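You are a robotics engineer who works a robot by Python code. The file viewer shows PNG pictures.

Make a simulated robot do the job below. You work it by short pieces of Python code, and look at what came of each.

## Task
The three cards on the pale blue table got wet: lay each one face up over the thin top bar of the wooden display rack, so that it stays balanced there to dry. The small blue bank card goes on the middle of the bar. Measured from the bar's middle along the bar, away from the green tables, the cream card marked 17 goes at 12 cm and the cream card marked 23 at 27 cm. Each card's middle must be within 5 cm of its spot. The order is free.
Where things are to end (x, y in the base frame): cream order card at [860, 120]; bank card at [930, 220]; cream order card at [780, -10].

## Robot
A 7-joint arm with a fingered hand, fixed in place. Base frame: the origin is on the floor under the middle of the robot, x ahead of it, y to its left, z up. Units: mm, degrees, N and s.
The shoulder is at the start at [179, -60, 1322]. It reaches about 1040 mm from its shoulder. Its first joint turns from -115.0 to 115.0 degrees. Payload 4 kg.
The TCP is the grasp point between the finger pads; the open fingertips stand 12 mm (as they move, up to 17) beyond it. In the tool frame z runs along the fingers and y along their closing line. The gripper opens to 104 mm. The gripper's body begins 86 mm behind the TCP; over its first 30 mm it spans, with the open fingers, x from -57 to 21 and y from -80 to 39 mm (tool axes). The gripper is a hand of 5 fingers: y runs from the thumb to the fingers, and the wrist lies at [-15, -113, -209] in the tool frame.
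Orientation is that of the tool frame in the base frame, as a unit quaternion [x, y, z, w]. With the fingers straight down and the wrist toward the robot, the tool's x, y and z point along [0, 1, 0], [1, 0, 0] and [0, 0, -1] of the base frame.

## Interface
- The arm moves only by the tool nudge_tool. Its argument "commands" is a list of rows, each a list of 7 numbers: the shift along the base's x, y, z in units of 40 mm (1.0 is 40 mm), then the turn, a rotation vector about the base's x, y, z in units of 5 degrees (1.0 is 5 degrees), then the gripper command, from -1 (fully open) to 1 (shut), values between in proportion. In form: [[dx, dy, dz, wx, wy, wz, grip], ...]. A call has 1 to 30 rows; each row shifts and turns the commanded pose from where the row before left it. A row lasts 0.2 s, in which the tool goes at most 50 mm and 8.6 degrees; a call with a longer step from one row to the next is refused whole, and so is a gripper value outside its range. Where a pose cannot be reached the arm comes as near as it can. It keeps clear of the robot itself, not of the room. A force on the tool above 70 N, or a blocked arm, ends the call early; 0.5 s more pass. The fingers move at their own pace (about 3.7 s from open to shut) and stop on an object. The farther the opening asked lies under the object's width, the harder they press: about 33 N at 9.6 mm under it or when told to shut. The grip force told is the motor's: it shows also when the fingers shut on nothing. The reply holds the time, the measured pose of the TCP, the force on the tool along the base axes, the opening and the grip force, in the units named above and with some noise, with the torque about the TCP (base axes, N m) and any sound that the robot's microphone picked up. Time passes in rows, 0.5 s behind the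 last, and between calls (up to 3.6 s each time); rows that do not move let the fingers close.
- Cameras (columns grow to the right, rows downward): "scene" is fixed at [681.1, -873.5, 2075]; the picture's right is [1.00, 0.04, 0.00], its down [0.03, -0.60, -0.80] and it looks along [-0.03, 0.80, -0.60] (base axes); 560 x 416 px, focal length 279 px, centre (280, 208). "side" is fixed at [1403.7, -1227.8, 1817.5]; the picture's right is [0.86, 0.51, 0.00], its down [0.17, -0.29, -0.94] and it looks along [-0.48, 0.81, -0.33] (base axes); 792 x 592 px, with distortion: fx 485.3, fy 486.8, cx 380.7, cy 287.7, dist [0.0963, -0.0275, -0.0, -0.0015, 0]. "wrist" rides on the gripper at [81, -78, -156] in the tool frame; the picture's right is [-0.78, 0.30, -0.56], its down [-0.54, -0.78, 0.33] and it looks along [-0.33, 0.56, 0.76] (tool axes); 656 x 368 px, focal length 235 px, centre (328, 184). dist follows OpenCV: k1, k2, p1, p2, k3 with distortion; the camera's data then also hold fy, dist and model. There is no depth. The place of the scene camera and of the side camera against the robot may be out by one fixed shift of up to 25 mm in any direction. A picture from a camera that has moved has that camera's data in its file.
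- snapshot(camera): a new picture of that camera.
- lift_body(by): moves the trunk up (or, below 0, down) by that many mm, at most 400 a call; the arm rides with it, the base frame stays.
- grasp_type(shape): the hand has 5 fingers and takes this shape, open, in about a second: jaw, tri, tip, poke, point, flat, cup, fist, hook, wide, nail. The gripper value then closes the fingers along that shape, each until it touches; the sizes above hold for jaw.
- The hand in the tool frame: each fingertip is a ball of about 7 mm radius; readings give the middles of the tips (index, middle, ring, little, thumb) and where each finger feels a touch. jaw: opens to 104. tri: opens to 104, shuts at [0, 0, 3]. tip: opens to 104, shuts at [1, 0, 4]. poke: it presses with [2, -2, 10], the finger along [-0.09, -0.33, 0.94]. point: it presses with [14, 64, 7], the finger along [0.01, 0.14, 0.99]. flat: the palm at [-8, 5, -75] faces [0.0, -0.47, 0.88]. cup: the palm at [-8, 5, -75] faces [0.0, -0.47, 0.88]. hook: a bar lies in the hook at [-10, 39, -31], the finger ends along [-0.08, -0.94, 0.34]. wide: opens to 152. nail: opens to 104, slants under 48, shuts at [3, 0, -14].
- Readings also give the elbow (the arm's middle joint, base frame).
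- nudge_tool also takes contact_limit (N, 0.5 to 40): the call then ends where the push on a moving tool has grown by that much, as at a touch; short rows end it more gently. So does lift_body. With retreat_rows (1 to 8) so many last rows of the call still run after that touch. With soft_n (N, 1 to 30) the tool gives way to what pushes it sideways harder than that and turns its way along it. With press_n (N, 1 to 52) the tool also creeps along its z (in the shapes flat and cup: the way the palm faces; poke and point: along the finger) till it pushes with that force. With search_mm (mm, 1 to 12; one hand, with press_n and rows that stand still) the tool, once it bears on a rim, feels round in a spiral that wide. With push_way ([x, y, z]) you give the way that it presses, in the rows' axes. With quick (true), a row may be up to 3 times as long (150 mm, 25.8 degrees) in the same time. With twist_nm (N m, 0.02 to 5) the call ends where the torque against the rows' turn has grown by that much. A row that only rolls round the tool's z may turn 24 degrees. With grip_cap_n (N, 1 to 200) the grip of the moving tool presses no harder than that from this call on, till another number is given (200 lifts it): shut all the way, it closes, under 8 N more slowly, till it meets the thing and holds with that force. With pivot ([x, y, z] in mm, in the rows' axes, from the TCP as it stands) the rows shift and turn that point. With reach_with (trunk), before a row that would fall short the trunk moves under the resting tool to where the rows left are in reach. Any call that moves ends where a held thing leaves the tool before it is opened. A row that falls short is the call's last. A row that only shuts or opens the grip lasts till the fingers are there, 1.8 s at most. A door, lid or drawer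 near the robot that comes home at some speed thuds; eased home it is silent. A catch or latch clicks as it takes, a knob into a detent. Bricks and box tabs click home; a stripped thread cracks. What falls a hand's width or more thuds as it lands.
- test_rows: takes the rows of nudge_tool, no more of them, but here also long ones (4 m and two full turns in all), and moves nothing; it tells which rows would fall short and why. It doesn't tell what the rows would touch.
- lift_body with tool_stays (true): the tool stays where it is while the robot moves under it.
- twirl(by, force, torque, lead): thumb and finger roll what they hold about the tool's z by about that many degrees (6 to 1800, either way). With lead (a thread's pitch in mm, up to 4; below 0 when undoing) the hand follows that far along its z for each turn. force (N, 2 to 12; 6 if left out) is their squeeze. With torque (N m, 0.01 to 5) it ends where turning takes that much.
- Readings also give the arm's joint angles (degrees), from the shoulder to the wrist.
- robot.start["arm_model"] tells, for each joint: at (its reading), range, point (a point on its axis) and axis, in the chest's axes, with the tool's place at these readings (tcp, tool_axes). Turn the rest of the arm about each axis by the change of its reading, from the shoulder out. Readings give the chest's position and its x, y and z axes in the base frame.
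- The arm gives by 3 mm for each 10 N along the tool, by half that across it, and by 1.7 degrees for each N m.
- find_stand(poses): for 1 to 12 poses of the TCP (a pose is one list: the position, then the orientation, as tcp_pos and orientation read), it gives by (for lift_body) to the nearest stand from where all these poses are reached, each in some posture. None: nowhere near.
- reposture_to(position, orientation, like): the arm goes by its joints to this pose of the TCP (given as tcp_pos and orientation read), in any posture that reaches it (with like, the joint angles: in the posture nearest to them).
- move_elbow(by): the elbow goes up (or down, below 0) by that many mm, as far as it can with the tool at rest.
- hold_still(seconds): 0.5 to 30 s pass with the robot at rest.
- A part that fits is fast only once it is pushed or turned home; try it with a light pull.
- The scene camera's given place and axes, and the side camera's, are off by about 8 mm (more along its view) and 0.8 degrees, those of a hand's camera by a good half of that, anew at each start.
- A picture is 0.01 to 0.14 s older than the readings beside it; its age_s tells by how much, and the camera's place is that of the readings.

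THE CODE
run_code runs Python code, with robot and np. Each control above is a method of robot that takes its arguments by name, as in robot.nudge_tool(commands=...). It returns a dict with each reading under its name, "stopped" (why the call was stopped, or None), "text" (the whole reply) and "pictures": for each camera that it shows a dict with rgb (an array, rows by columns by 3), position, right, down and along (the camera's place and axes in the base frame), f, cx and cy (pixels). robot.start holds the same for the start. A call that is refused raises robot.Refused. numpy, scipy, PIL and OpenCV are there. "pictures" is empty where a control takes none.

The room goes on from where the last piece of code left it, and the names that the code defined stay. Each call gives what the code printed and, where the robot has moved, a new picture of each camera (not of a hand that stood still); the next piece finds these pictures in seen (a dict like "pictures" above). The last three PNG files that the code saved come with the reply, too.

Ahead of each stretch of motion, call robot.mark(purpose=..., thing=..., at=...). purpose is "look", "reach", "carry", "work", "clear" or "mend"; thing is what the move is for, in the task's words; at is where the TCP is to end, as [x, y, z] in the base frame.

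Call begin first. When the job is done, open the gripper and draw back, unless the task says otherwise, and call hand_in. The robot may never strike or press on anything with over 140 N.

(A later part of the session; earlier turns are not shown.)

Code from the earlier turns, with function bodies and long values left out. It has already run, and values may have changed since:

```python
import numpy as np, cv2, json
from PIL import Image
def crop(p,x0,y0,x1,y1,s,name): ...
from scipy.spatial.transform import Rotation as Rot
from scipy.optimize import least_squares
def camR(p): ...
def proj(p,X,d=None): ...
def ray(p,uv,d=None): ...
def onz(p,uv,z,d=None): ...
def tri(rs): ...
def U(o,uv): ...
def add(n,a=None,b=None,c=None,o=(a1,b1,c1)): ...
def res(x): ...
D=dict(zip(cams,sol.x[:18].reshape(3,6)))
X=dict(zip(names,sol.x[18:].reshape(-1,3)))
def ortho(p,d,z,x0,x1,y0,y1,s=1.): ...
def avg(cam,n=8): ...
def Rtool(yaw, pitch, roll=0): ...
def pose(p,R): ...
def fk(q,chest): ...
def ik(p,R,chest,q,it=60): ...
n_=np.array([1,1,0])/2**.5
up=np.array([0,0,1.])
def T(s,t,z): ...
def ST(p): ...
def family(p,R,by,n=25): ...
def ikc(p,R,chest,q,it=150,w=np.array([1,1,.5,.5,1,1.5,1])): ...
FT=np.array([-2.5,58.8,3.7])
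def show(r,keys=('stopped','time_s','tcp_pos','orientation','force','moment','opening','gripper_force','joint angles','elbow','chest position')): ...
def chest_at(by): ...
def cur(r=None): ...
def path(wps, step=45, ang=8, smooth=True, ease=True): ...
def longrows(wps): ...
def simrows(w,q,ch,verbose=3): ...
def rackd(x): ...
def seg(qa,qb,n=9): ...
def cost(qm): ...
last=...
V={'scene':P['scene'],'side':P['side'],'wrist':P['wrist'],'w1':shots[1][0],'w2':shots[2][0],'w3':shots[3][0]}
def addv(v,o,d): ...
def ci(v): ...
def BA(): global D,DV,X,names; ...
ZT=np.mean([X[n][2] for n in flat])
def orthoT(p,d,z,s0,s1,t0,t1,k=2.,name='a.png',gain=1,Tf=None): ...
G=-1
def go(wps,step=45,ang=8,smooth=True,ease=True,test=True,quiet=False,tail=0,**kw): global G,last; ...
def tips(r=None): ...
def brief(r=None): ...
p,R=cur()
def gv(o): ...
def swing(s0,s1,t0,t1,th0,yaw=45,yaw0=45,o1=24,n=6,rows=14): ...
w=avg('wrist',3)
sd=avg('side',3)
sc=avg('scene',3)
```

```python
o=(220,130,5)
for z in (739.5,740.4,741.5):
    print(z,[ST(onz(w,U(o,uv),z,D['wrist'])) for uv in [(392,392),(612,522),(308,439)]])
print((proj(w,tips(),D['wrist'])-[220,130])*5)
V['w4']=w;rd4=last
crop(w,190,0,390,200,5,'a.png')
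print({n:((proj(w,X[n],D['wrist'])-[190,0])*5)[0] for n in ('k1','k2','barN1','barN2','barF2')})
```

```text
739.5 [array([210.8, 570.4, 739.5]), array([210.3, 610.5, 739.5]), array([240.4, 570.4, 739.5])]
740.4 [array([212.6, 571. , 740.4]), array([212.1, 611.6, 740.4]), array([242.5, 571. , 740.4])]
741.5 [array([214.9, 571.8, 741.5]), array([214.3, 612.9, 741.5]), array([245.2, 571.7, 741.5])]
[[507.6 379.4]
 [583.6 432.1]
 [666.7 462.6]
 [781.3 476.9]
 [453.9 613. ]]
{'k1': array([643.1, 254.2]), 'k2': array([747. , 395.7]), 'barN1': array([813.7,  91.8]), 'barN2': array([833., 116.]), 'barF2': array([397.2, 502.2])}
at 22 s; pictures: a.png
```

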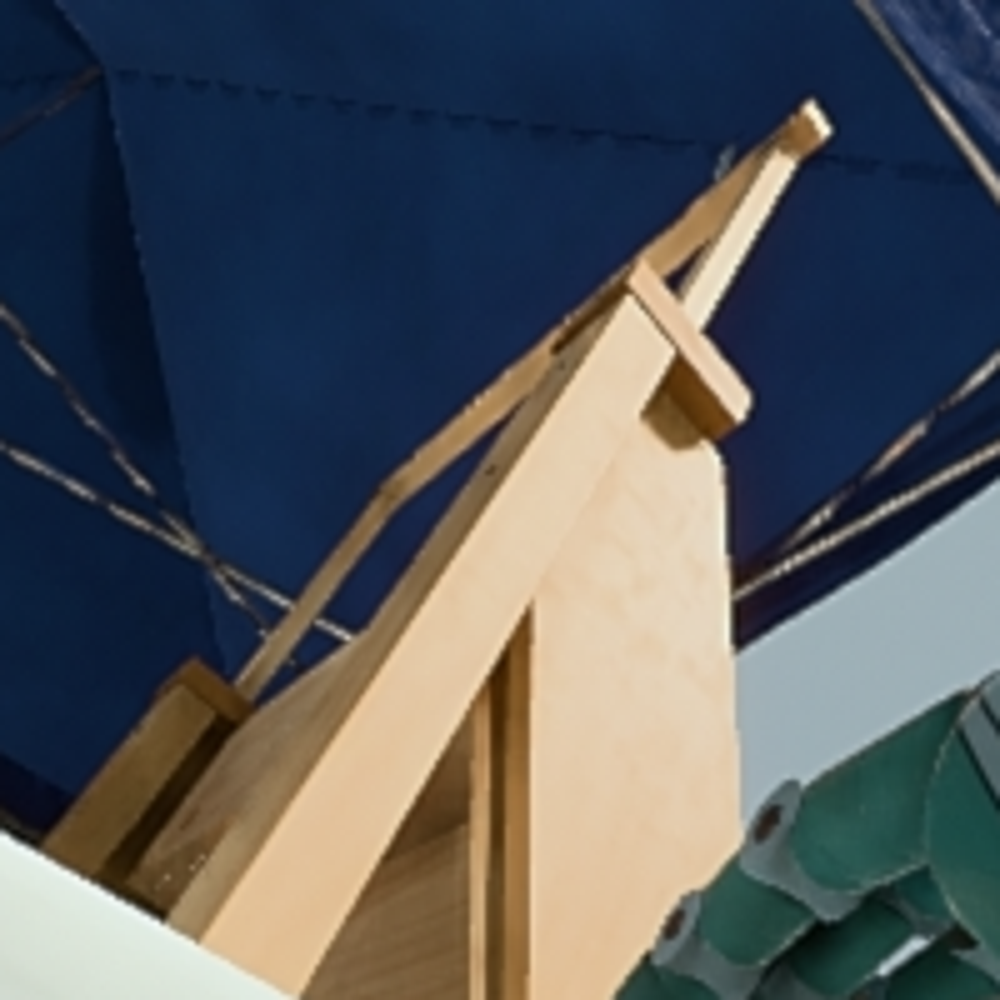

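```python
p,R=cur();tg=T(228.5,598.5,741)
robot.mark(purpose='reach',thing='small blue bank card',at=list(map(float,tg)))
d=(tg-p)/40/2
last=robot.nudge_tool(commands=[list(d)+[0,0,0,G]]*2+[[0]*6+[1]]*2,grip_cap_n=8);G=1;brief()
w=avg('wrist',3);crop(w,220,130,420,300,5,'a.png')
sd=avg('side',3);crop(sd,270,430,370,510,10,'b.png')
```

```text
time_s: 24.9
tcp_pos: [584.3, -262.1, 741.3]
orientation: [0.269, 0.656, 0.652, 0.269]
force: [-0.7, 0.6, 1.8]
mean force: [-1.14, -0.62, 1.07]
moment: [-0.02, -0.12, -0.03]
opening: 0.1
gripper_force: 7.6
fingertips: [[6.0, 3.6, 4.8], [-10.9, 4.6, 4.3], [-28.5, 3.3, 1.2], [-43.3, 1.8, -12.5], [0.2, -7.6, 2.9]]
touch: [[6.0, 0.0, 6.1], [-10.3, -0.8, 5.2], [-27.5, -1.6, 1.7], -, [0.0, -2.6, 1.4]]
joint angles: [82.3, 103.0, 25.4, 86.8, -127.8, -100.8, 8.2]
elbow: [289.1, -458.6, 972.0]
joints allow a turn about the tool's z of: [180.0, -190.0]
chest position: [219.8, -0.7, 1101.9]
stopped None
tipsST [[232.6, 592.5, 744.9], [232.2, 609.4, 745.9], [229.2, 627.0, 744.7], [215.6, 641.9, 743.3], [230.7, 598.3, 733.7]]
at 25 s; pictures: scene, wrist, side, a.png, b.png
```

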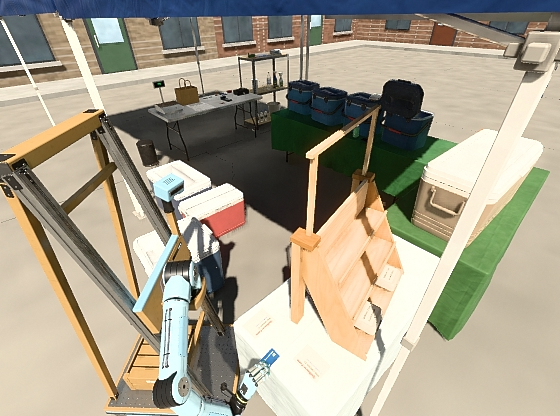

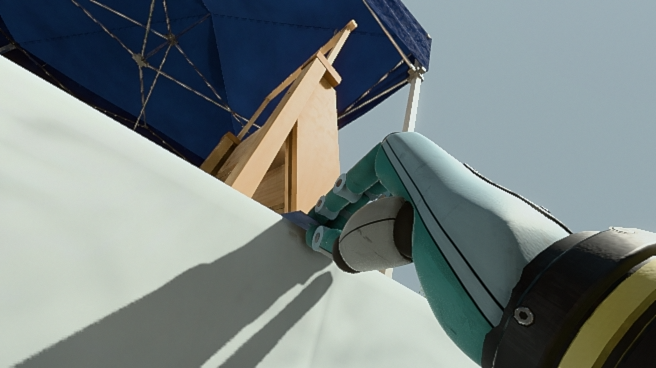

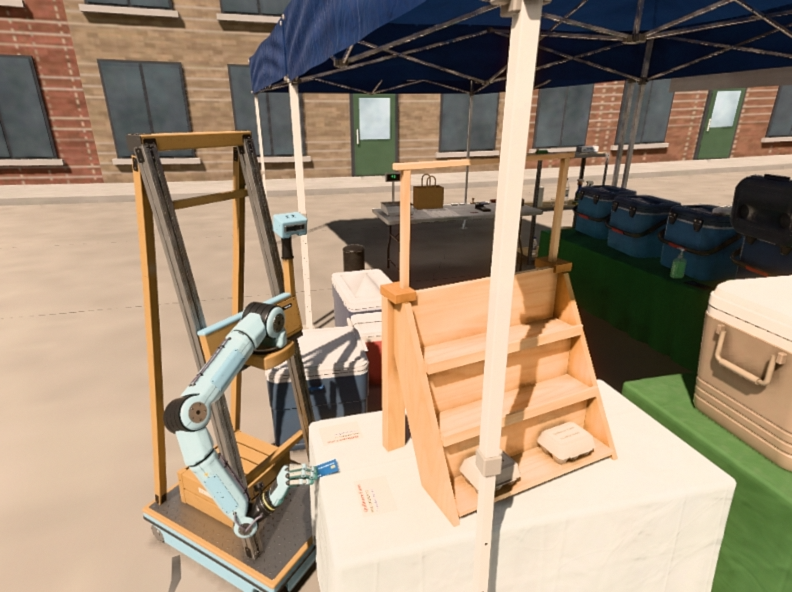

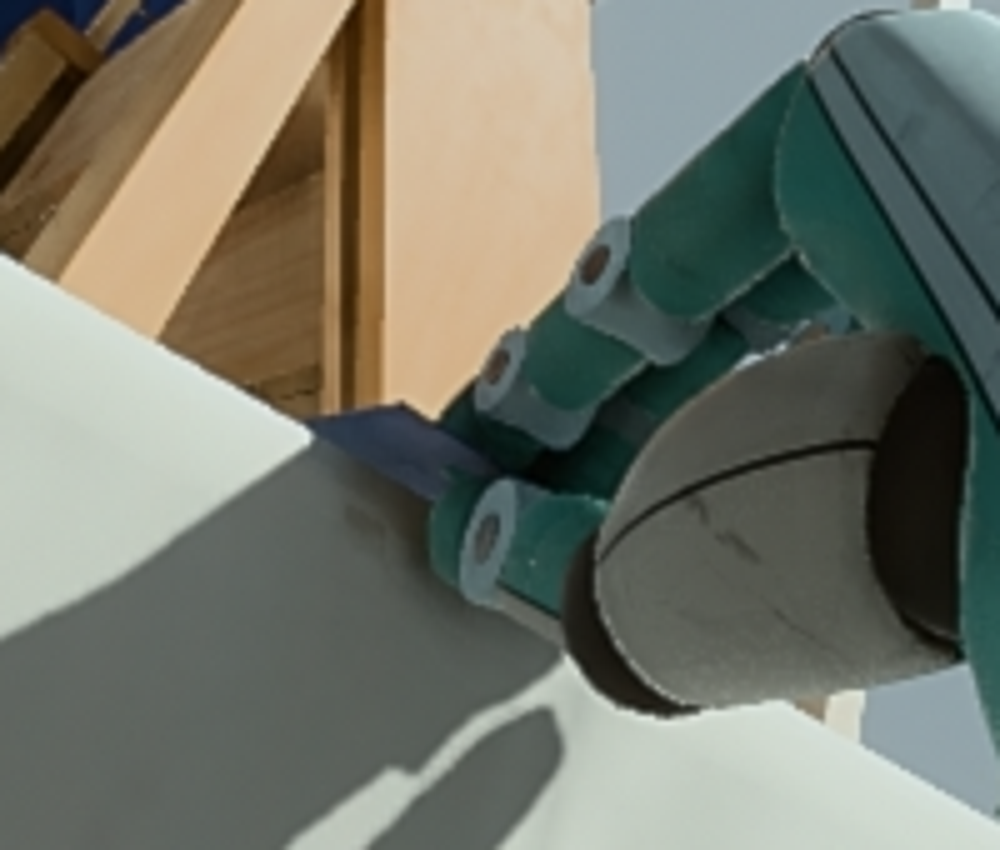

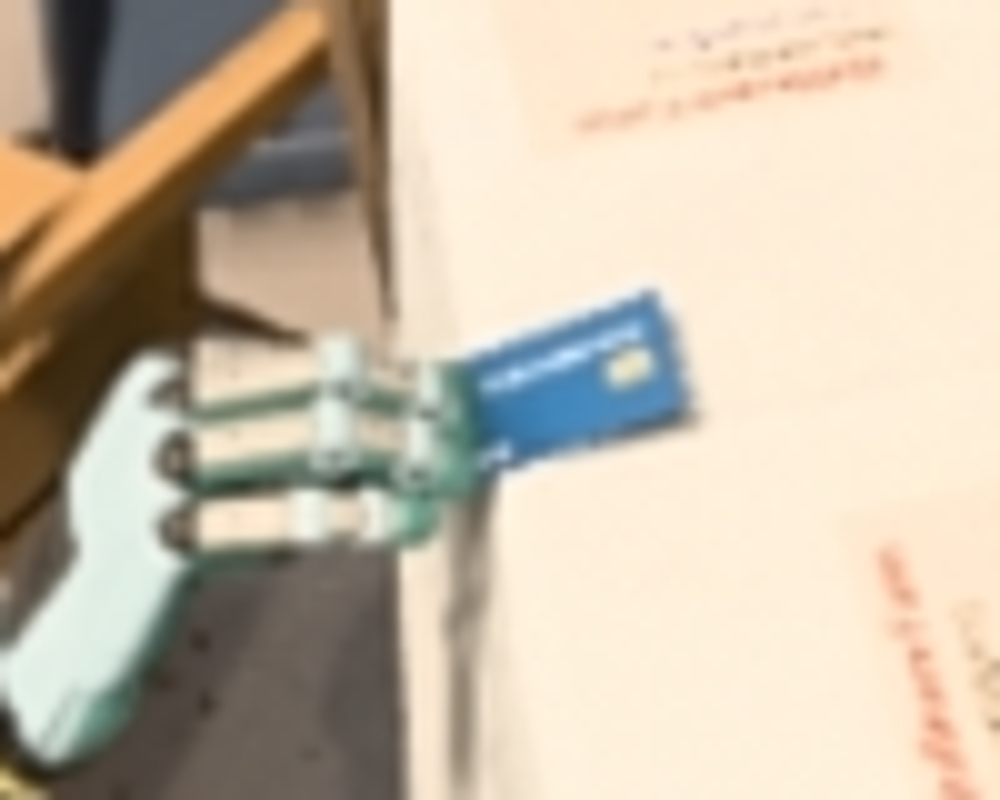

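```python
robot.mark(purpose='carry',thing='small blue bank card',at=[900,230,1680])
p,R=cur()
go([(p+30*up,R,1)],step=10)
w=avg('wrist',3);crop(w,220,130,420,300,5,'a.png')
sd=avg('side',3);crop(sd,270,430,370,510,10,'b.png')
sc=avg('scene',3);crop(sc,230,320,310,400,10,'c.png')
```

```text
3 rows
time_s: 26.0
tcp_pos: [585.3, -261.7, 770.8]
orientation: [0.27, 0.657, 0.651, 0.268]
force: [-0.2, -0.2, -0.1]
moment: [-0.01, -0.01, -0.02]
opening: 0.1
gripper_force: 8.3
fingertips: [[4.9, 4.3, 4.1], [-10.9, 4.6, 4.3], [-27.5, 1.7, -0.2], [-43.3, 1.8, -12.5], [0.2, -7.6, 2.9]]
touch: [[5.7, -1.6, 4.0], [-10.9, -1.8, 2.7], [-27.1, -3.6, 0.0], -, [0.3, -1.7, 2.5]]
joint angles: [82.8, 99.2, 25.6, 91.8, -126.7, -99.6, 7.4]
elbow: [290.7, -465.6, 999.3]
joints allow a turn about the tool's z of: [180.0, -190.0]
chest position: [219.9, -0.8, 1101.8]
stopped None
tipsST [[232.9, 594.0, 775.1], [233.2, 609.8, 775.4], [228.8, 626.4, 772.5], [216.6, 642.3, 772.7], [231.7, 598.7, 763.2]]
at 26 s; pictures: scene, wrist, side, a.png, b.png, c.png
```

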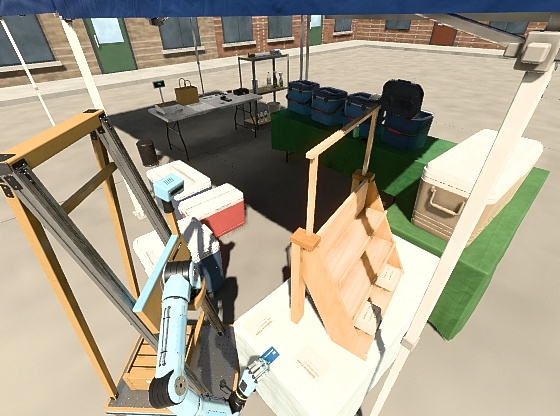

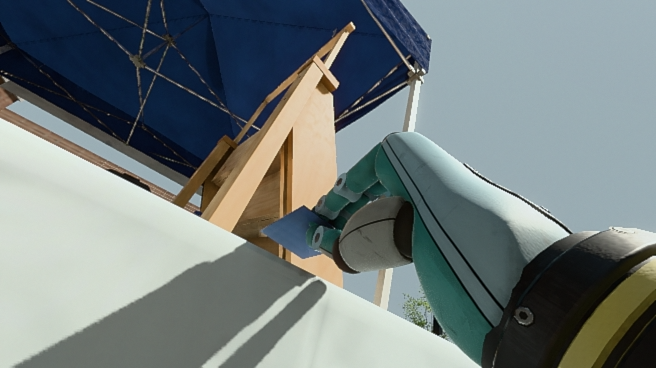

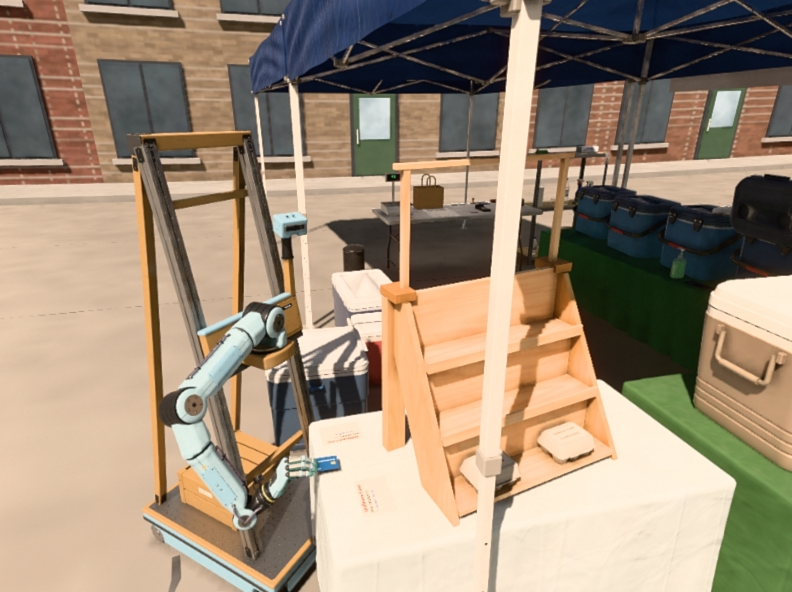

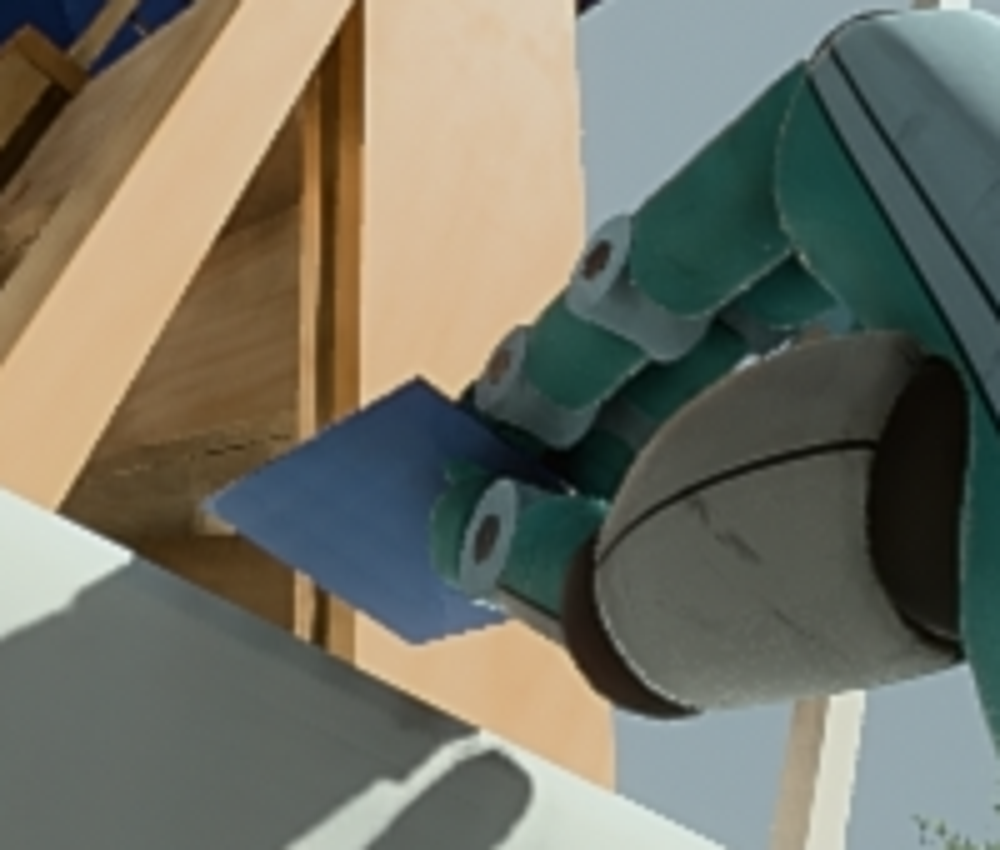

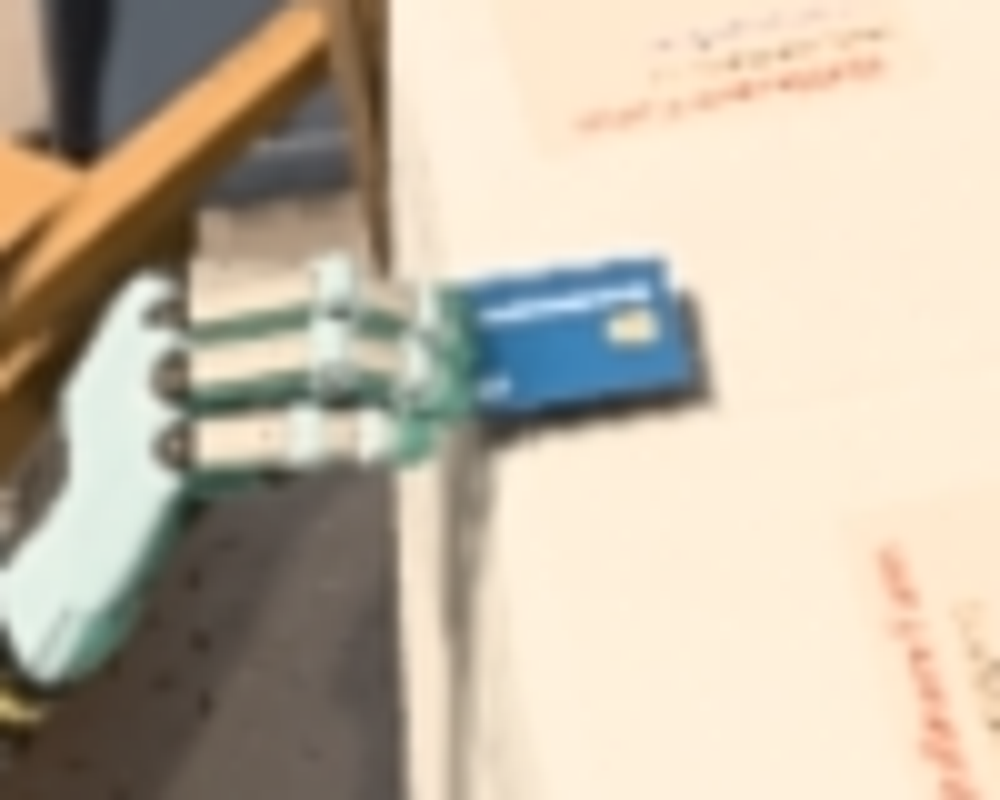

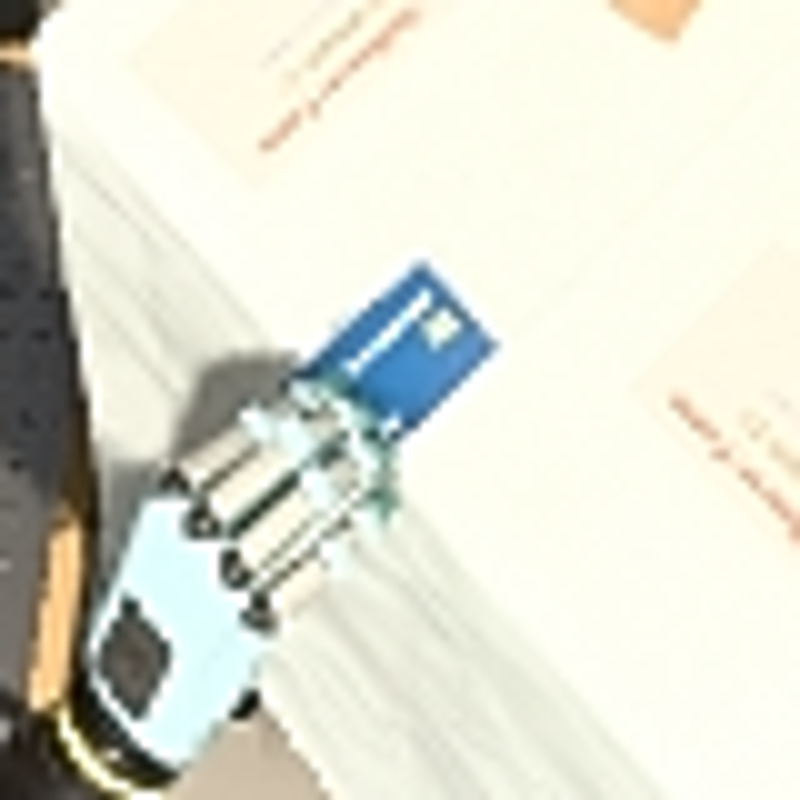

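```python
CN={'nl':(1,-1),'fl':(1,1),'fr':(-1,1),'nr':(-1,-1)}
def corners(x,W,L):
    Rc=Rot.from_rotvec(np.radians(x[3:6])).as_matrix()
    return {k:x[:3]+Rc@np.array([a*W/2,0,b*L/2]) for k,(a,b) in CN.items()}
def fitcard(W,L,views,rd=None,edges=[]):
    p,R=cur(rd)
    def res(x):
        C=corners(x,W,L);r=[]
        for pic,c,o,d,sg in views:
            for k,uv in d.items(): r+=list((proj(pic,p+R@C[k],D[c])[0]-U(o,uv))/sg)
        for pic,c,o,(k1,k2),uv,sg in edges:
            a,b=proj(pic,np.array([p+R@C[k1],p+R@C[k2]]),D[c]);t=(b-a)/np.linalg.norm(b-a);q=np.array(U(o,uv))-a;r.append((t[0]*q[1]-t[1]*q[0])/sg)
        Rc=Rot.from_rotvec(np.radians(x[3:6])).as_matrix()
        r.append((np.array([0,-1.7,2.8])-x[:3])@Rc[:,1]/.7)
        return np.array(r)
    s=least_squares(res,[0,-2,L/2-12,0,0,0]);print('card in tool',s.x,'res',s.fun);return s.x
cb=fitcard(54,85.6,[(w,'wrist',(220,130,5),dict(nl=(418,375),fl=(204,507),fr=(415,645)),.5),(sd,'side',(270,430,10),dict(fl=(665,256),fr=(695,375)),.5),(sc,'scene',(230,320,10),dict(fl=(423,259),fr=(500,344)),.5)])
fitcard(54,85.6,[(w,'wrist',(220,130,5),dict(nl=(418,375),fl=(204,507),fr=(415,645)),.5)])
bN=np.array([749.7,-56.6,1677.5]);bF=np.array([1101,475,1678.]);bd=(bF-bN);bd[2]=0;print(np.linalg.norm(bd));bd/=np.linalg.norm(bd);bn=np.array([bd[1],-bd[0],0]);bM=(bN+bF)/2;YB=np.degrees(np.arctan2(bn[1],bn[0]));print(bM,YB)
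def B(u,a,z): return np.array([bM[0],bM[1],0])+u*bn-a*bd+z*up   # u across (away from robot), a along toward near end
def BU(p): return np.array([(p-bM)@bn,-(p-bM)@bd,p[2]])
p,R=cur()
for by in (0,45):
    wc=[(p+(220+by)*up,R,1),(np.array([590,-340,1250.]),Rtool(28,0),1),(np.array([620,-340,1520.]),Rtool(5,0),1),(np.array([660,-200,1700.]),Rtool(-15,0),1),(B(-85,270,1725),Rtool(-28,0),1),(B(-75,110,1715),Rtool(YB,0),1),(B(-45,0,1700),Rtool(YB,0),1)]
    simrows(wc,last['joint angles'],chest_at(by))
```

```text
card in tool [ 0.  -0.9 31.2  2.   0.1  5.7] res [-0.5  1.1 -0.5 -0.4  0.5  1.2 -1.1 -2.  -1.5 -0.3 -0.4 -0.5  0.   0.5 -2.5]
card in tool [ 1.  -1.8 28.4  1.7  0.1  5.4] res [-0.1  0.4 -1.2 -1.   1.1  0.9 -0.8]
637.1893360689584
[ 925.4  209.2 1677.8] -33.458132364955425
0 [ 585.3 -270.7 1010.3] [  80.5   97.9   28.9   90.5 -122.6  -97.9    9.7] 0.0 [ 266.4 -465.8 1229.9]
3 [ 586.8 -318.6 1128.6] [  87.4   84.3   33.4  103.8 -114.1  -94.     9.4] 0.0 [ 220.6 -483.2 1332.1]
6 [ 590.  -340.  1248.9] [  93.4   70.8   40.3  116.  -102.6  -90.1    8.2] 0.0 [ 180.7 -470.6 1433.7]
9 [ 599.9 -340.  1375.7] [ 99.5  55.7  51.  127.5 -84.3 -86.3   4.8] 0.0 [ 149.4 -423.9 1540.9]
12 [ 616.7 -340.  1498.7] [106.2  39.1  64.4 132.  -62.3 -83.6   6.1] 0.0 [ 135.3 -339.1 1640.8]
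15 [ 636.  -302.1 1615.8] [112.    6.6  70.7 133.6 -33.5 -87.1  21.4] 0.0 [ 190.7 -130.6 1742.4]
18 [ 658.8 -204.8 1698.6] [ 79.  -18.   46.5 133.1  -7.2 -70.6  25.3] 0.037 [ 187.7   49.3 1734.4]
21 [ 679.2  -88.6 1718. ] [ 48.9 -18.   44.5 130.   22.6 -63.5  -9.4] 0.014 [ 131.6   37.5 1734.7]
24 [ 707.5   36.  1725. ] [ 54.3  -7.7  77.  118.5  45.1 -77.4 -42.1] 0.0 [ 182.6    2.3 1744.1]
27 [ 781.2  136.7 1717.6] [  13.3   28.3   66.7   98.5   27.6 -102.7  -76.5] 0.0 [ 396.   -73.  1688.8]
30 [ 871.3  221.5 1703.2] [ -6.3  43.8  57.   72.9  17.7 -98.3 -85.5] 0.0 [ 482.4    8.1 1613.7]
31 [ 887.8  234.  1700. ] [ -9.1  46.5  55.7  67.7  16.3 -96.3 -86.4] 0.0 [ 492.3   24.4 1598.6]
0 [ 585.4 -272.1 1054.8] [  79.9   98.2   29.4   89.5 -121.9  -97.7   10.2] 0.0 [ 262.6 -464.3 1272.9]
3 [ 587.4 -326.  1170.7] [  87.3   85.    34.   102.7 -112.9  -93.4    9.1] 0.0 [ 213.4 -483.1 1371.7]
6 [ 592.2 -340.  1290.9] [  93.5   71.9   41.4  117.1 -100.   -88.1    4.5] 0.0 [ 171.9 -472.6 1471. ]
9 [ 605.4 -340.  1418.8] [ 99.1  57.3  52.9 128.3 -80.8 -84.1   0. ] 0.0 [ 143.7 -429.5 1576.6]
12 [ 622.6 -338.5 1536.5] [104.8  41.9  66.4 132.9 -58.4 -81.6  -0.9] 0.0 [ 130.7 -354.2 1672.5]
15 [ 643.6 -271.2 1652.8] [112.   23.2  94.8 137.3 -27.6 -77.9  -3.4] 0.28 [ 147.9 -221.5 1760.9]
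18 [ 666.1 -170.8 1706.3] [108.6  30.2 115.3 136.5   3.  -77.1 -38. ] 0.0 [ 141.7 -258.6 1743. ]
21 [ 686.8  -44.2 1722. ] [ 97.2  12.1 119.5 130.7  27.5 -86.9 -42.1] 0.0 [ 196.2 -132.9 1786.4]
24 [ 726.5   71.3 1723.7] [ 95.9 -12.8 119.9 116.3  49.5 -81.9 -39. ] 0.0 [ 216.5   50.2 1776.7]
27 [ 809.8  166.8 1714. ] [112.  -18.  138.4  94.8  60.5 -78.9 -45.7] 0.377 [ 254.8   78.8 1761.6]
30 [ 887.8  234.  1700. ] [112.  -18.  134.7  81.4  69.  -70.8 -43.9] 0.912 [ 255.9   76.5 1762.2]
at 26 s; pictures: none, as the robot has not moved
```

```python
def Rc_(x): return Rot.from_rotvec(np.radians(x[3:6])).as_matrix()
def place(x,u,a,z,dy=0,dp=0):
    Rr=Rtool(YB+dy,dp)@Rc_(x).T;return B(u,a,z)-Rr@x[:3],Rr
p,R=cur()
cands={
'A':[(np.array([600,-380,1100.]),Rtool(28,0),1),(np.array([640,-420,1450.]),Rtool(0,0),1),(np.array([680,-260,1700.]),Rtool(-22,0),1),(B(-60,280,1730),Rtool(-30,0),1),(B(-60,110,1720),Rtool(YB,0),1)],
'B':[(np.array([620,-400,1100.]),Rtool(25,0),1),(np.array([680,-450,1450.]),Rtool(-5,0),1),(np.array([720,-280,1730.]),Rtool(-28,0),1),(B(-40,290,1760),Rtool(YB,0),1),(B(-45,110,1730),Rtool(YB,0),1)],
}
for k,c in cands.items():
    wc=[(p,R,1)]+c+[place(cb,-15,0,1700)+(1,)]
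    print(k,robot.test_rows(commands=longrows(wc+[place(cb,0,0,1679)+(1,)]))['text'][:330])
    print(k,'back',robot.test_rows(commands=longrows(wc+wc[::-1][1:]))['text'][:330])
    simrows(wc,last['joint angles'],chest_at(-220))
```

```text
A every row is in reach
fingertips at the last pose, as now bent (base frame): [[905.0, 228.0, 1682.0], [896.0, 215.0, 1684.0], [883.0, 203.0, 1683.0], [865.0, 197.0, 1684.0], [901.0, 223.0, 1671.0]]
A back every row is in reach
fingertips at the last pose, as now bent (base frame): [[584.0, -256.0, 774.0], [595.0, -267.0, 774.0], [604.0, -282.0, 772.0], [607.0, -301.0, 773.0], [587.0, -260.0, 762.0]]
0 [ 585.5 -271.1  790.2] [  83.8   96.8   26.2   93.8 -125.6  -99.2    7.8] 0.0 [ 282.5 -471.8 1017. ]
3 [ 589.1 -323.2  907.6] [  89.5   82.8   30.5  105.1 -117.5  -97.2   10.2] 0.0 [ 243.6 -484.2 1121.9]
6 [ 595.5 -363.6 1027.2] [  94.7   69.    36.6  112.9 -106.9  -95.6   14.3] 0.0 [ 210.3 -467.4 1224.7]
9 [ 603.7 -388.5 1149.6] [100.1  54.7  44.3 119.  -93.  -93.3  18.4] 0.0 [ 183.5 -421.  1324.7]
12 [ 617.3 -407.5 1277.5] [106.3  38.8  53.4 121.5 -75.  -89.6  23.8] 0.0 [ 170.7 -341.2 1418.2]
15 [ 633.6 -418.8 1402.8] [112.   21.8  60.1 118.7 -56.9 -84.3  32.7] 0.001 [ 185.8 -235.3 1489.1]
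18 [ 649.5 -404.5 1525.2] [112.    1.1  55.7 113.1 -40.2 -77.   46.4] 0.0 [ 238.7 -100.  1526.2]
21 [ 666.4 -330.5 1648.7] [106.  -18.   45.7 106.  -30.  -59.2  59.1] 0.032 [ 276.1   33.2 1514.5]
24 [ 683.9 -237.8 1705.4] [ 67.3 -18.   29.1 102.  -13.  -34.1  29. ] 0.117 [ 200.1   38.6 1516.7]
27 [ 699.4 -111.9 1723.6] [ 42.  -18.   30.4  98.8  34.1 -31.1 -29.8] 0.124 [ 160.4   21.8 1516.5]
30 [ 723.4   16.6 1730. ] [ 39.4 -13.4  52.6  89.4  58.4 -49.  -66.1] 0.0 [ 181.9   12.7 1520.7]
33 [ 792.7  122.9 1723.1] [ 12.8  20.1  71.2  70.9  34.6 -79.8 -97. ] 0.0 [ 382.   -57.3 1496.4]
36 [ 872.7  219.5 1704.6] [ -14.4   37.7   60.9   45.3   19.5  -74.4 -109.6] 0.0 [ 476.9   43.  1426.3]
37 [ 886.8  234.7 1699.9] [ -18.5   40.8   59.4   39.3   17.5  -71.5 -111.2] 0.0 [ 485.9   66.  1410.5]
B every row is in reach
fingertips at the last pose, as now bent (base frame): [[905.0, 228.0, 1682.0], [896.0, 215.0, 1684.0], [883.0, 203.0, 1683.0], [865.0, 197.0, 1684.0], [901.0, 223.0, 1671.0]]
B back every row is in reach
fingertips at the last pose, as now bent (base frame): [[584.0, -256.0, 774.0], [595.0, -267.0, 774.0], [604.0, -282.0, 772.0], [607.0, -301.0, 773.0], [587.0, -260.0, 762.0]]
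0 [ 586.6 -272.1  789.2] [  83.7   96.9   26.2   93.5 -125.4  -99.3    7.9] 0.0 [ 282.9 -471.5 1016. ]
3 [ 596.6 -330.2  901.3] [  89.1   83.8   30.8  103.3 -116.8  -97.1   10.5] 0.0 [ 246.6 -484.3 1114.5]
6 [ 609.4 -376.7 1015.9] [  93.8   71.1   36.9  110.1 -105.8  -94.7   14.3] 0.0 [ 216.5 -471.5 1210.2]
9 [ 624.6 -407.1 1133.2] [ 98.2  58.1  44.3 115.2 -92.2 -91.3  17.5] 0.0 [ 193.7 -434.7 1302.4]
12 [ 645.5 -430.9 1256.4] [102.7  44.2  52.9 117.5 -74.7 -86.   20.4] 0.0 [ 182.  -371.6 1389.9]
15 [ 668.1 -446.9 1379.3] [106.7  30.2  60.5 114.8 -57.2 -78.3  24.8] 0.0 [ 186.8 -289.7 1459.5]
18 [ 686.9 -444.2 1497.6] [110.9  15.7  65.9 109.  -41.9 -68.1  29.9] 0.0 [ 207.  -194.4 1506.4]
21 [ 704.2 -388.3 1627.5] [112.   -6.3  61.3 101.  -27.9 -55.3  43.1] 0.0 [ 262.2  -47.2 1526.3]
24 [ 717.6 -302.8 1719.9] [102.2 -18.   52.6  92.8 -18.1 -35.4  42.3] 0.027 [ 273.7   39.4 1513.4]
27 [ 724.  -199.6 1745.6] [ 77.1 -18.   45.4  91.2  13.7 -24.2   1. ] 0.096 [ 224.5   48.8 1514.6]
30 [ 728.3  -65.3 1758.5] [ 58.6 -18.   52.   86.5  57.6 -33.6 -55.5] 0.01 [ 190.3   49.  1513.5]
33 [ 756.3   49.  1753.8] [ 76.  -16.9  83.9  76.8  69.5 -46.3 -73.2] 0.0 [ 229.2   65.8 1509.6]
36 [ 832.7  150.9 1727.7] [112.  -18.  129.1  59.5  73.  -53.9 -81. ] 0.229 [ 306.3   72.9 1498.1]
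39 [ 886.8  234.7 1699.9] [112.  -18.  126.1  52.   80.5 -49.5 -81.4] 0.749 [ 306.9   71.  1498.6]
at 26 s; pictures: scene, wrist, side
```

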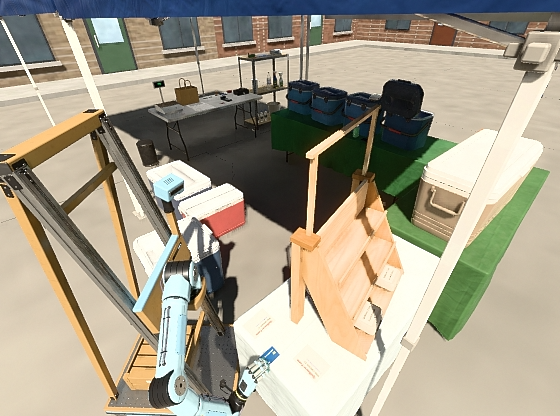

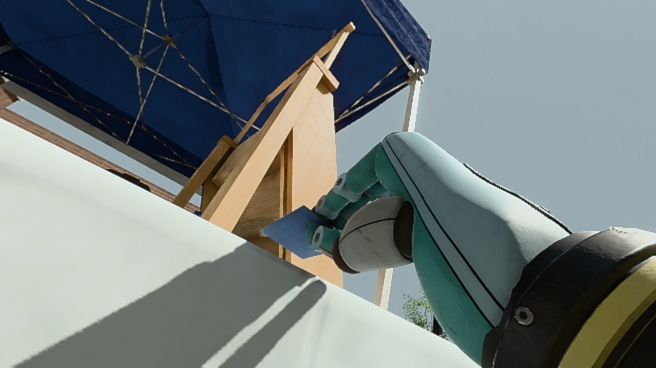

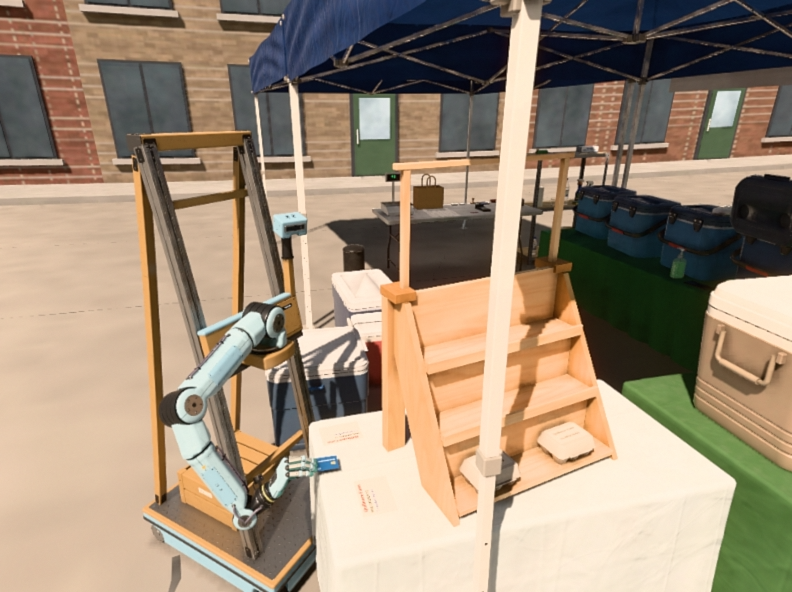

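```python
robot.mark(purpose='carry',thing='small blue bank card',at=list(map(float,place(cb,0,0,1679)[0])))
p,R=cur()
rows=path([(p,R,1)]+cands['A']+[place(cb,-12,-3,1700)+(1,)])
print(len(rows))
def run(rows,**kw):
    global last,G
    t=robot.test_rows(commands=rows)['text']
    if not t.startswith('every row'): raise RuntimeError(t)
    last=robot.nudge_tool(commands=rows,**kw);G=rows[-1][6];brief();return last['stopped'] is None
if run(rows[:29]):
    V['w5']=avg('wrist',3);rd5=last;crop(V['w5'],0,0,656,368,2,'a.png')
    if run(rows[29:]):
        V['w6']=avg('wrist',4);rd6=last;crop(V['w6'],0,0,656,368,2,'b.png')
```

```text
39
time_s: 32.8
tcp_pos: [699.6, -96.7, 1724.0]
orientation: [0.602, 0.368, 0.369, 0.604]
force: [-0.2, 0.0, -1.5]
moment: [-0.01, 0.0, 0.01]
opening: 0.1
gripper_force: 7.9
fingertips: [[5.4, 4.5, 4.3], [-11.5, 4.4, 3.1], [-27.1, -0.9, -0.1], [-43.3, 1.8, -12.5], [1.0, -7.1, 2.0]]
touch: [[7.0, -0.8, 4.0], -, [-27.2, -4.6, -0.9], -, [0.4, -1.3, 2.4]]
joint angles: [17.6, -16.9, 18.0, 98.0, 41.6, -38.3, -47.6]
elbow: [138.6, -23.0, 1519.4]
joints allow a turn about the tool's z of: [210.0, -10.0]
chest position: [219.1, -0.4, 1101.1]
stopped None
tipsST [[432.8, 565.5, 1728.5], [416.3, 569.5, 1728.4], [400.5, 571.3, 1723.1], [381.3, 564.4, 1725.8], [427.9, 564.7, 1716.9]]
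time_s: 36.2
tcp_pos: [889.6, 236.0, 1699.0]
orientation: [0.593, 0.359, 0.307, 0.653]
force: [-0.2, -0.6, 0.1]
moment: [-0.01, -0.02, -0.01]
opening: 0.1
gripper_force: 7.9
fingertips: [[6.0, 2.6, 3.8], [-11.3, 3.0, 2.6], [-26.6, 1.0, 0.2], [-43.3, 1.8, -12.5], [0.4, -9.2, 3.0]]
touch: [[6.4, -1.8, 4.5], [-10.0, -3.0, 3.2], [-26.1, -3.7, -0.4], -, [0.8, -3.4, 3.5]]
joint angles: [-22.9, 38.1, 43.8, 38.3, 27.5, -69.3, -107.1]
elbow: [467.7, 76.0, 1418.3]
joints allow a turn about the tool's z of: [10.0, -50.0]
chest position: [220.5, 1.0, 1101.3]
stopped None
tipsST [[802.8, 464.6, 1701.1], [785.7, 466.7, 1703.3], [770.1, 467.4, 1702.8], [751.4, 458.1, 1704.8], [796.0, 465.6, 1689.9]]
at 36 s; pictures: scene, wrist, side, a.png, b.png
```

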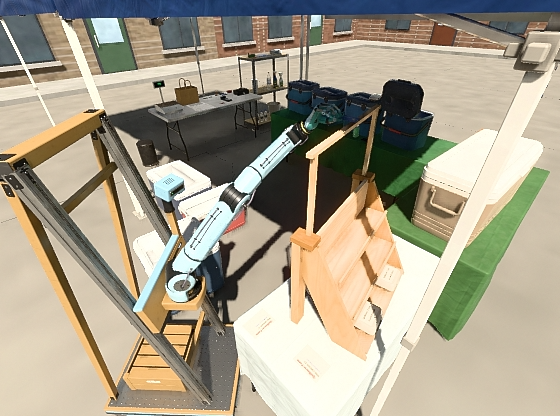

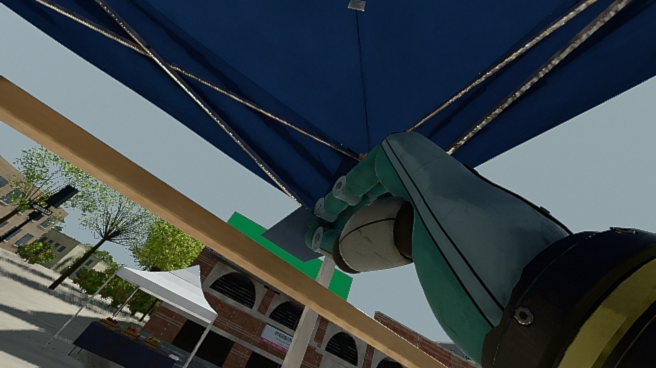

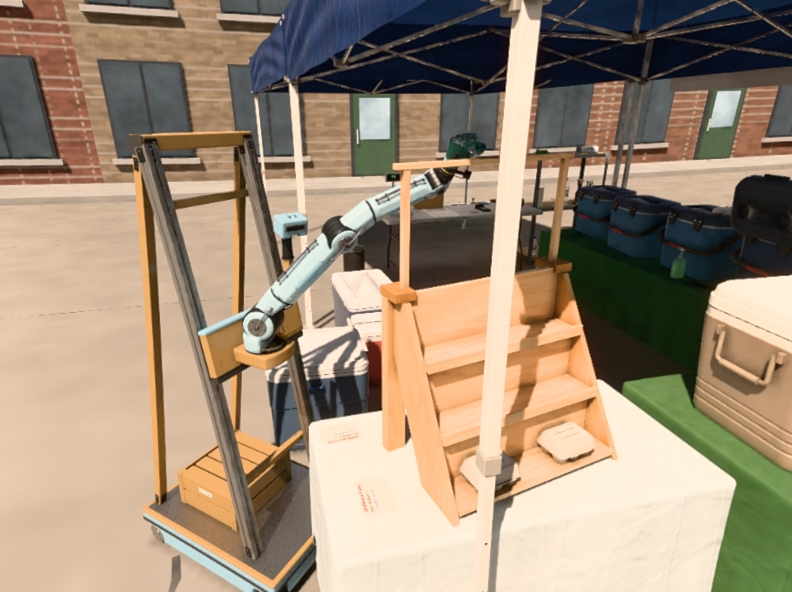

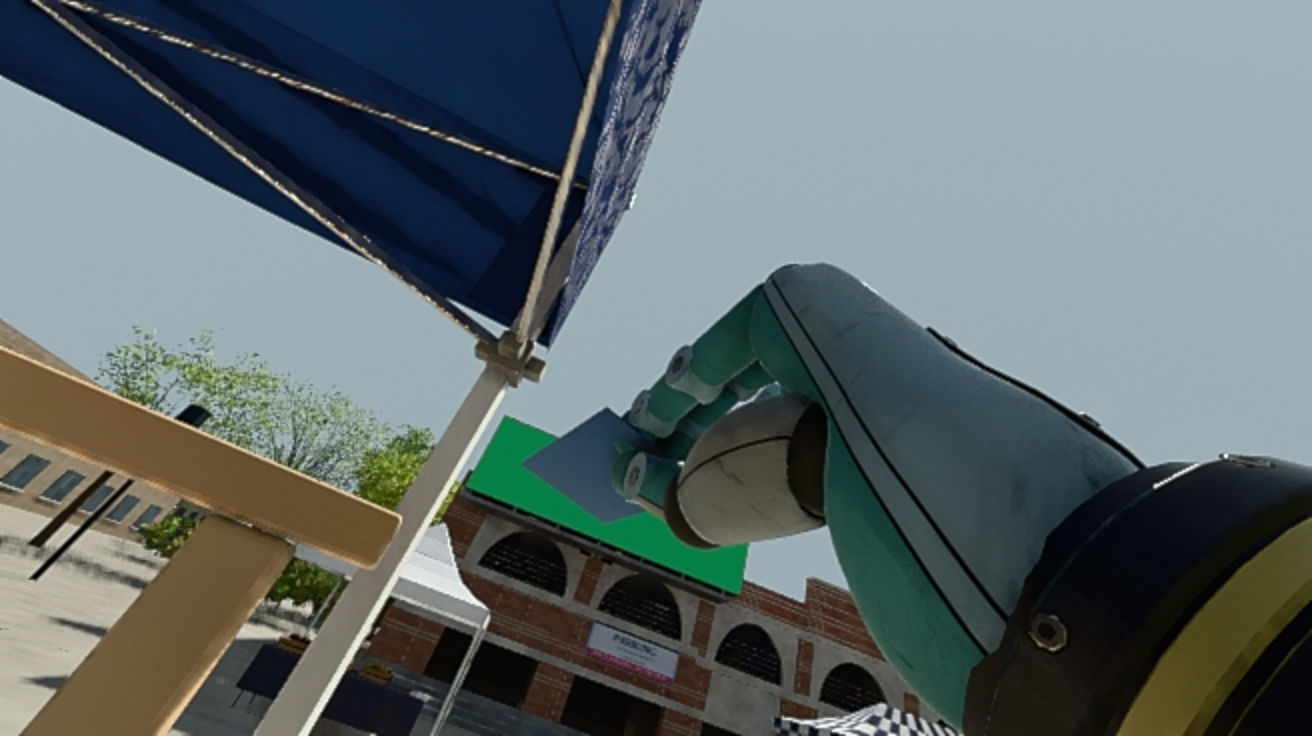

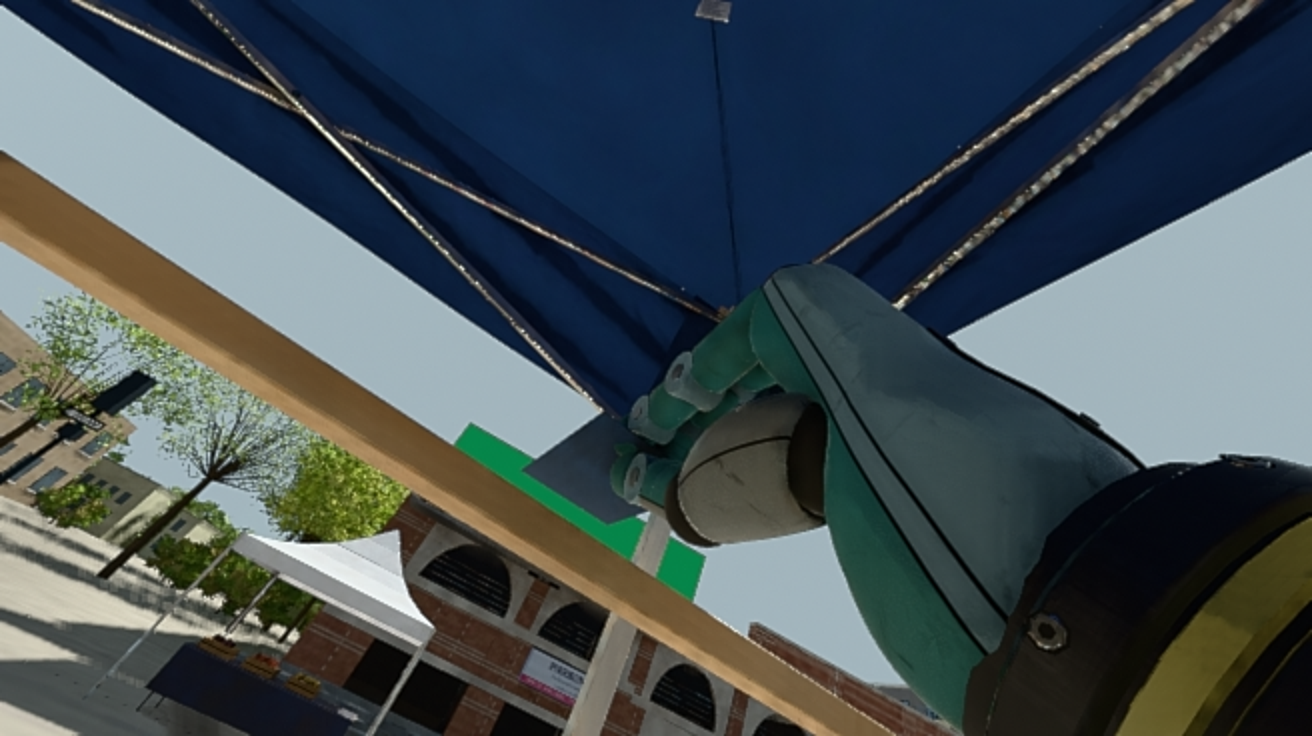

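```python
sd=avg('side',8);sc=avg('scene',8);w=V['w6']
bar=dict(wd=22,th=14,L=637.2,z=1677.8)
def barlines():
    h=bar['L']/2;out=[]
    for u in (-1,1):
        for dz in (0,-bar['th']): out.append((B(u*bar['wd']/2,h,bar['z']+dz),B(u*bar['wd']/2,-h,bar['z']+dz)))
    return out
def cardlines(x,W,L,rd=None):
    p,R=cur(rd);C=[p+R@c for c in corners(x,W,L).values()];return [(C[i-1],C[i]) for i in range(4)]
def over(pic,c,box,s,name,lines=[],gam=1):
    x0,y0,x1,y1=box
    im=cv2.resize((255*(np.clip(np.array(pic['rgb'],'f'),0,255)/255)**gam)[y0:y1,x0:x1],None,fx=s,fy=s,interpolation=cv2.INTER_CUBIC).clip(0,255).astype(np.uint8)
    for a,b in lines:
        Xs=np.linspace(a,b,40);Xs=Xs[(Xs-pic['position'])@pic['along']>20]
        q=((proj(pic,Xs,D[c])-[x0,y0])*s-.5)
        cv2.polylines(im,[(q*16).astype(np.int32)],False,(255,0,0),1,cv2.LINE_AA,4)
    Image.fromarray(im).save(name)
Ls=barlines()+cardlines(cb,54,85.6)
over(w,'wrist',(150,150,450,368),4,'a.png',Ls,.7);over(sc,'scene',(295,90,395,170),12,'b.png',Ls,.6);over(sd,'side',(385,120,585,190),7,'c.png',Ls,.7)
```

```text
at 36 s; pictures: a.png, b.png, c.png
```

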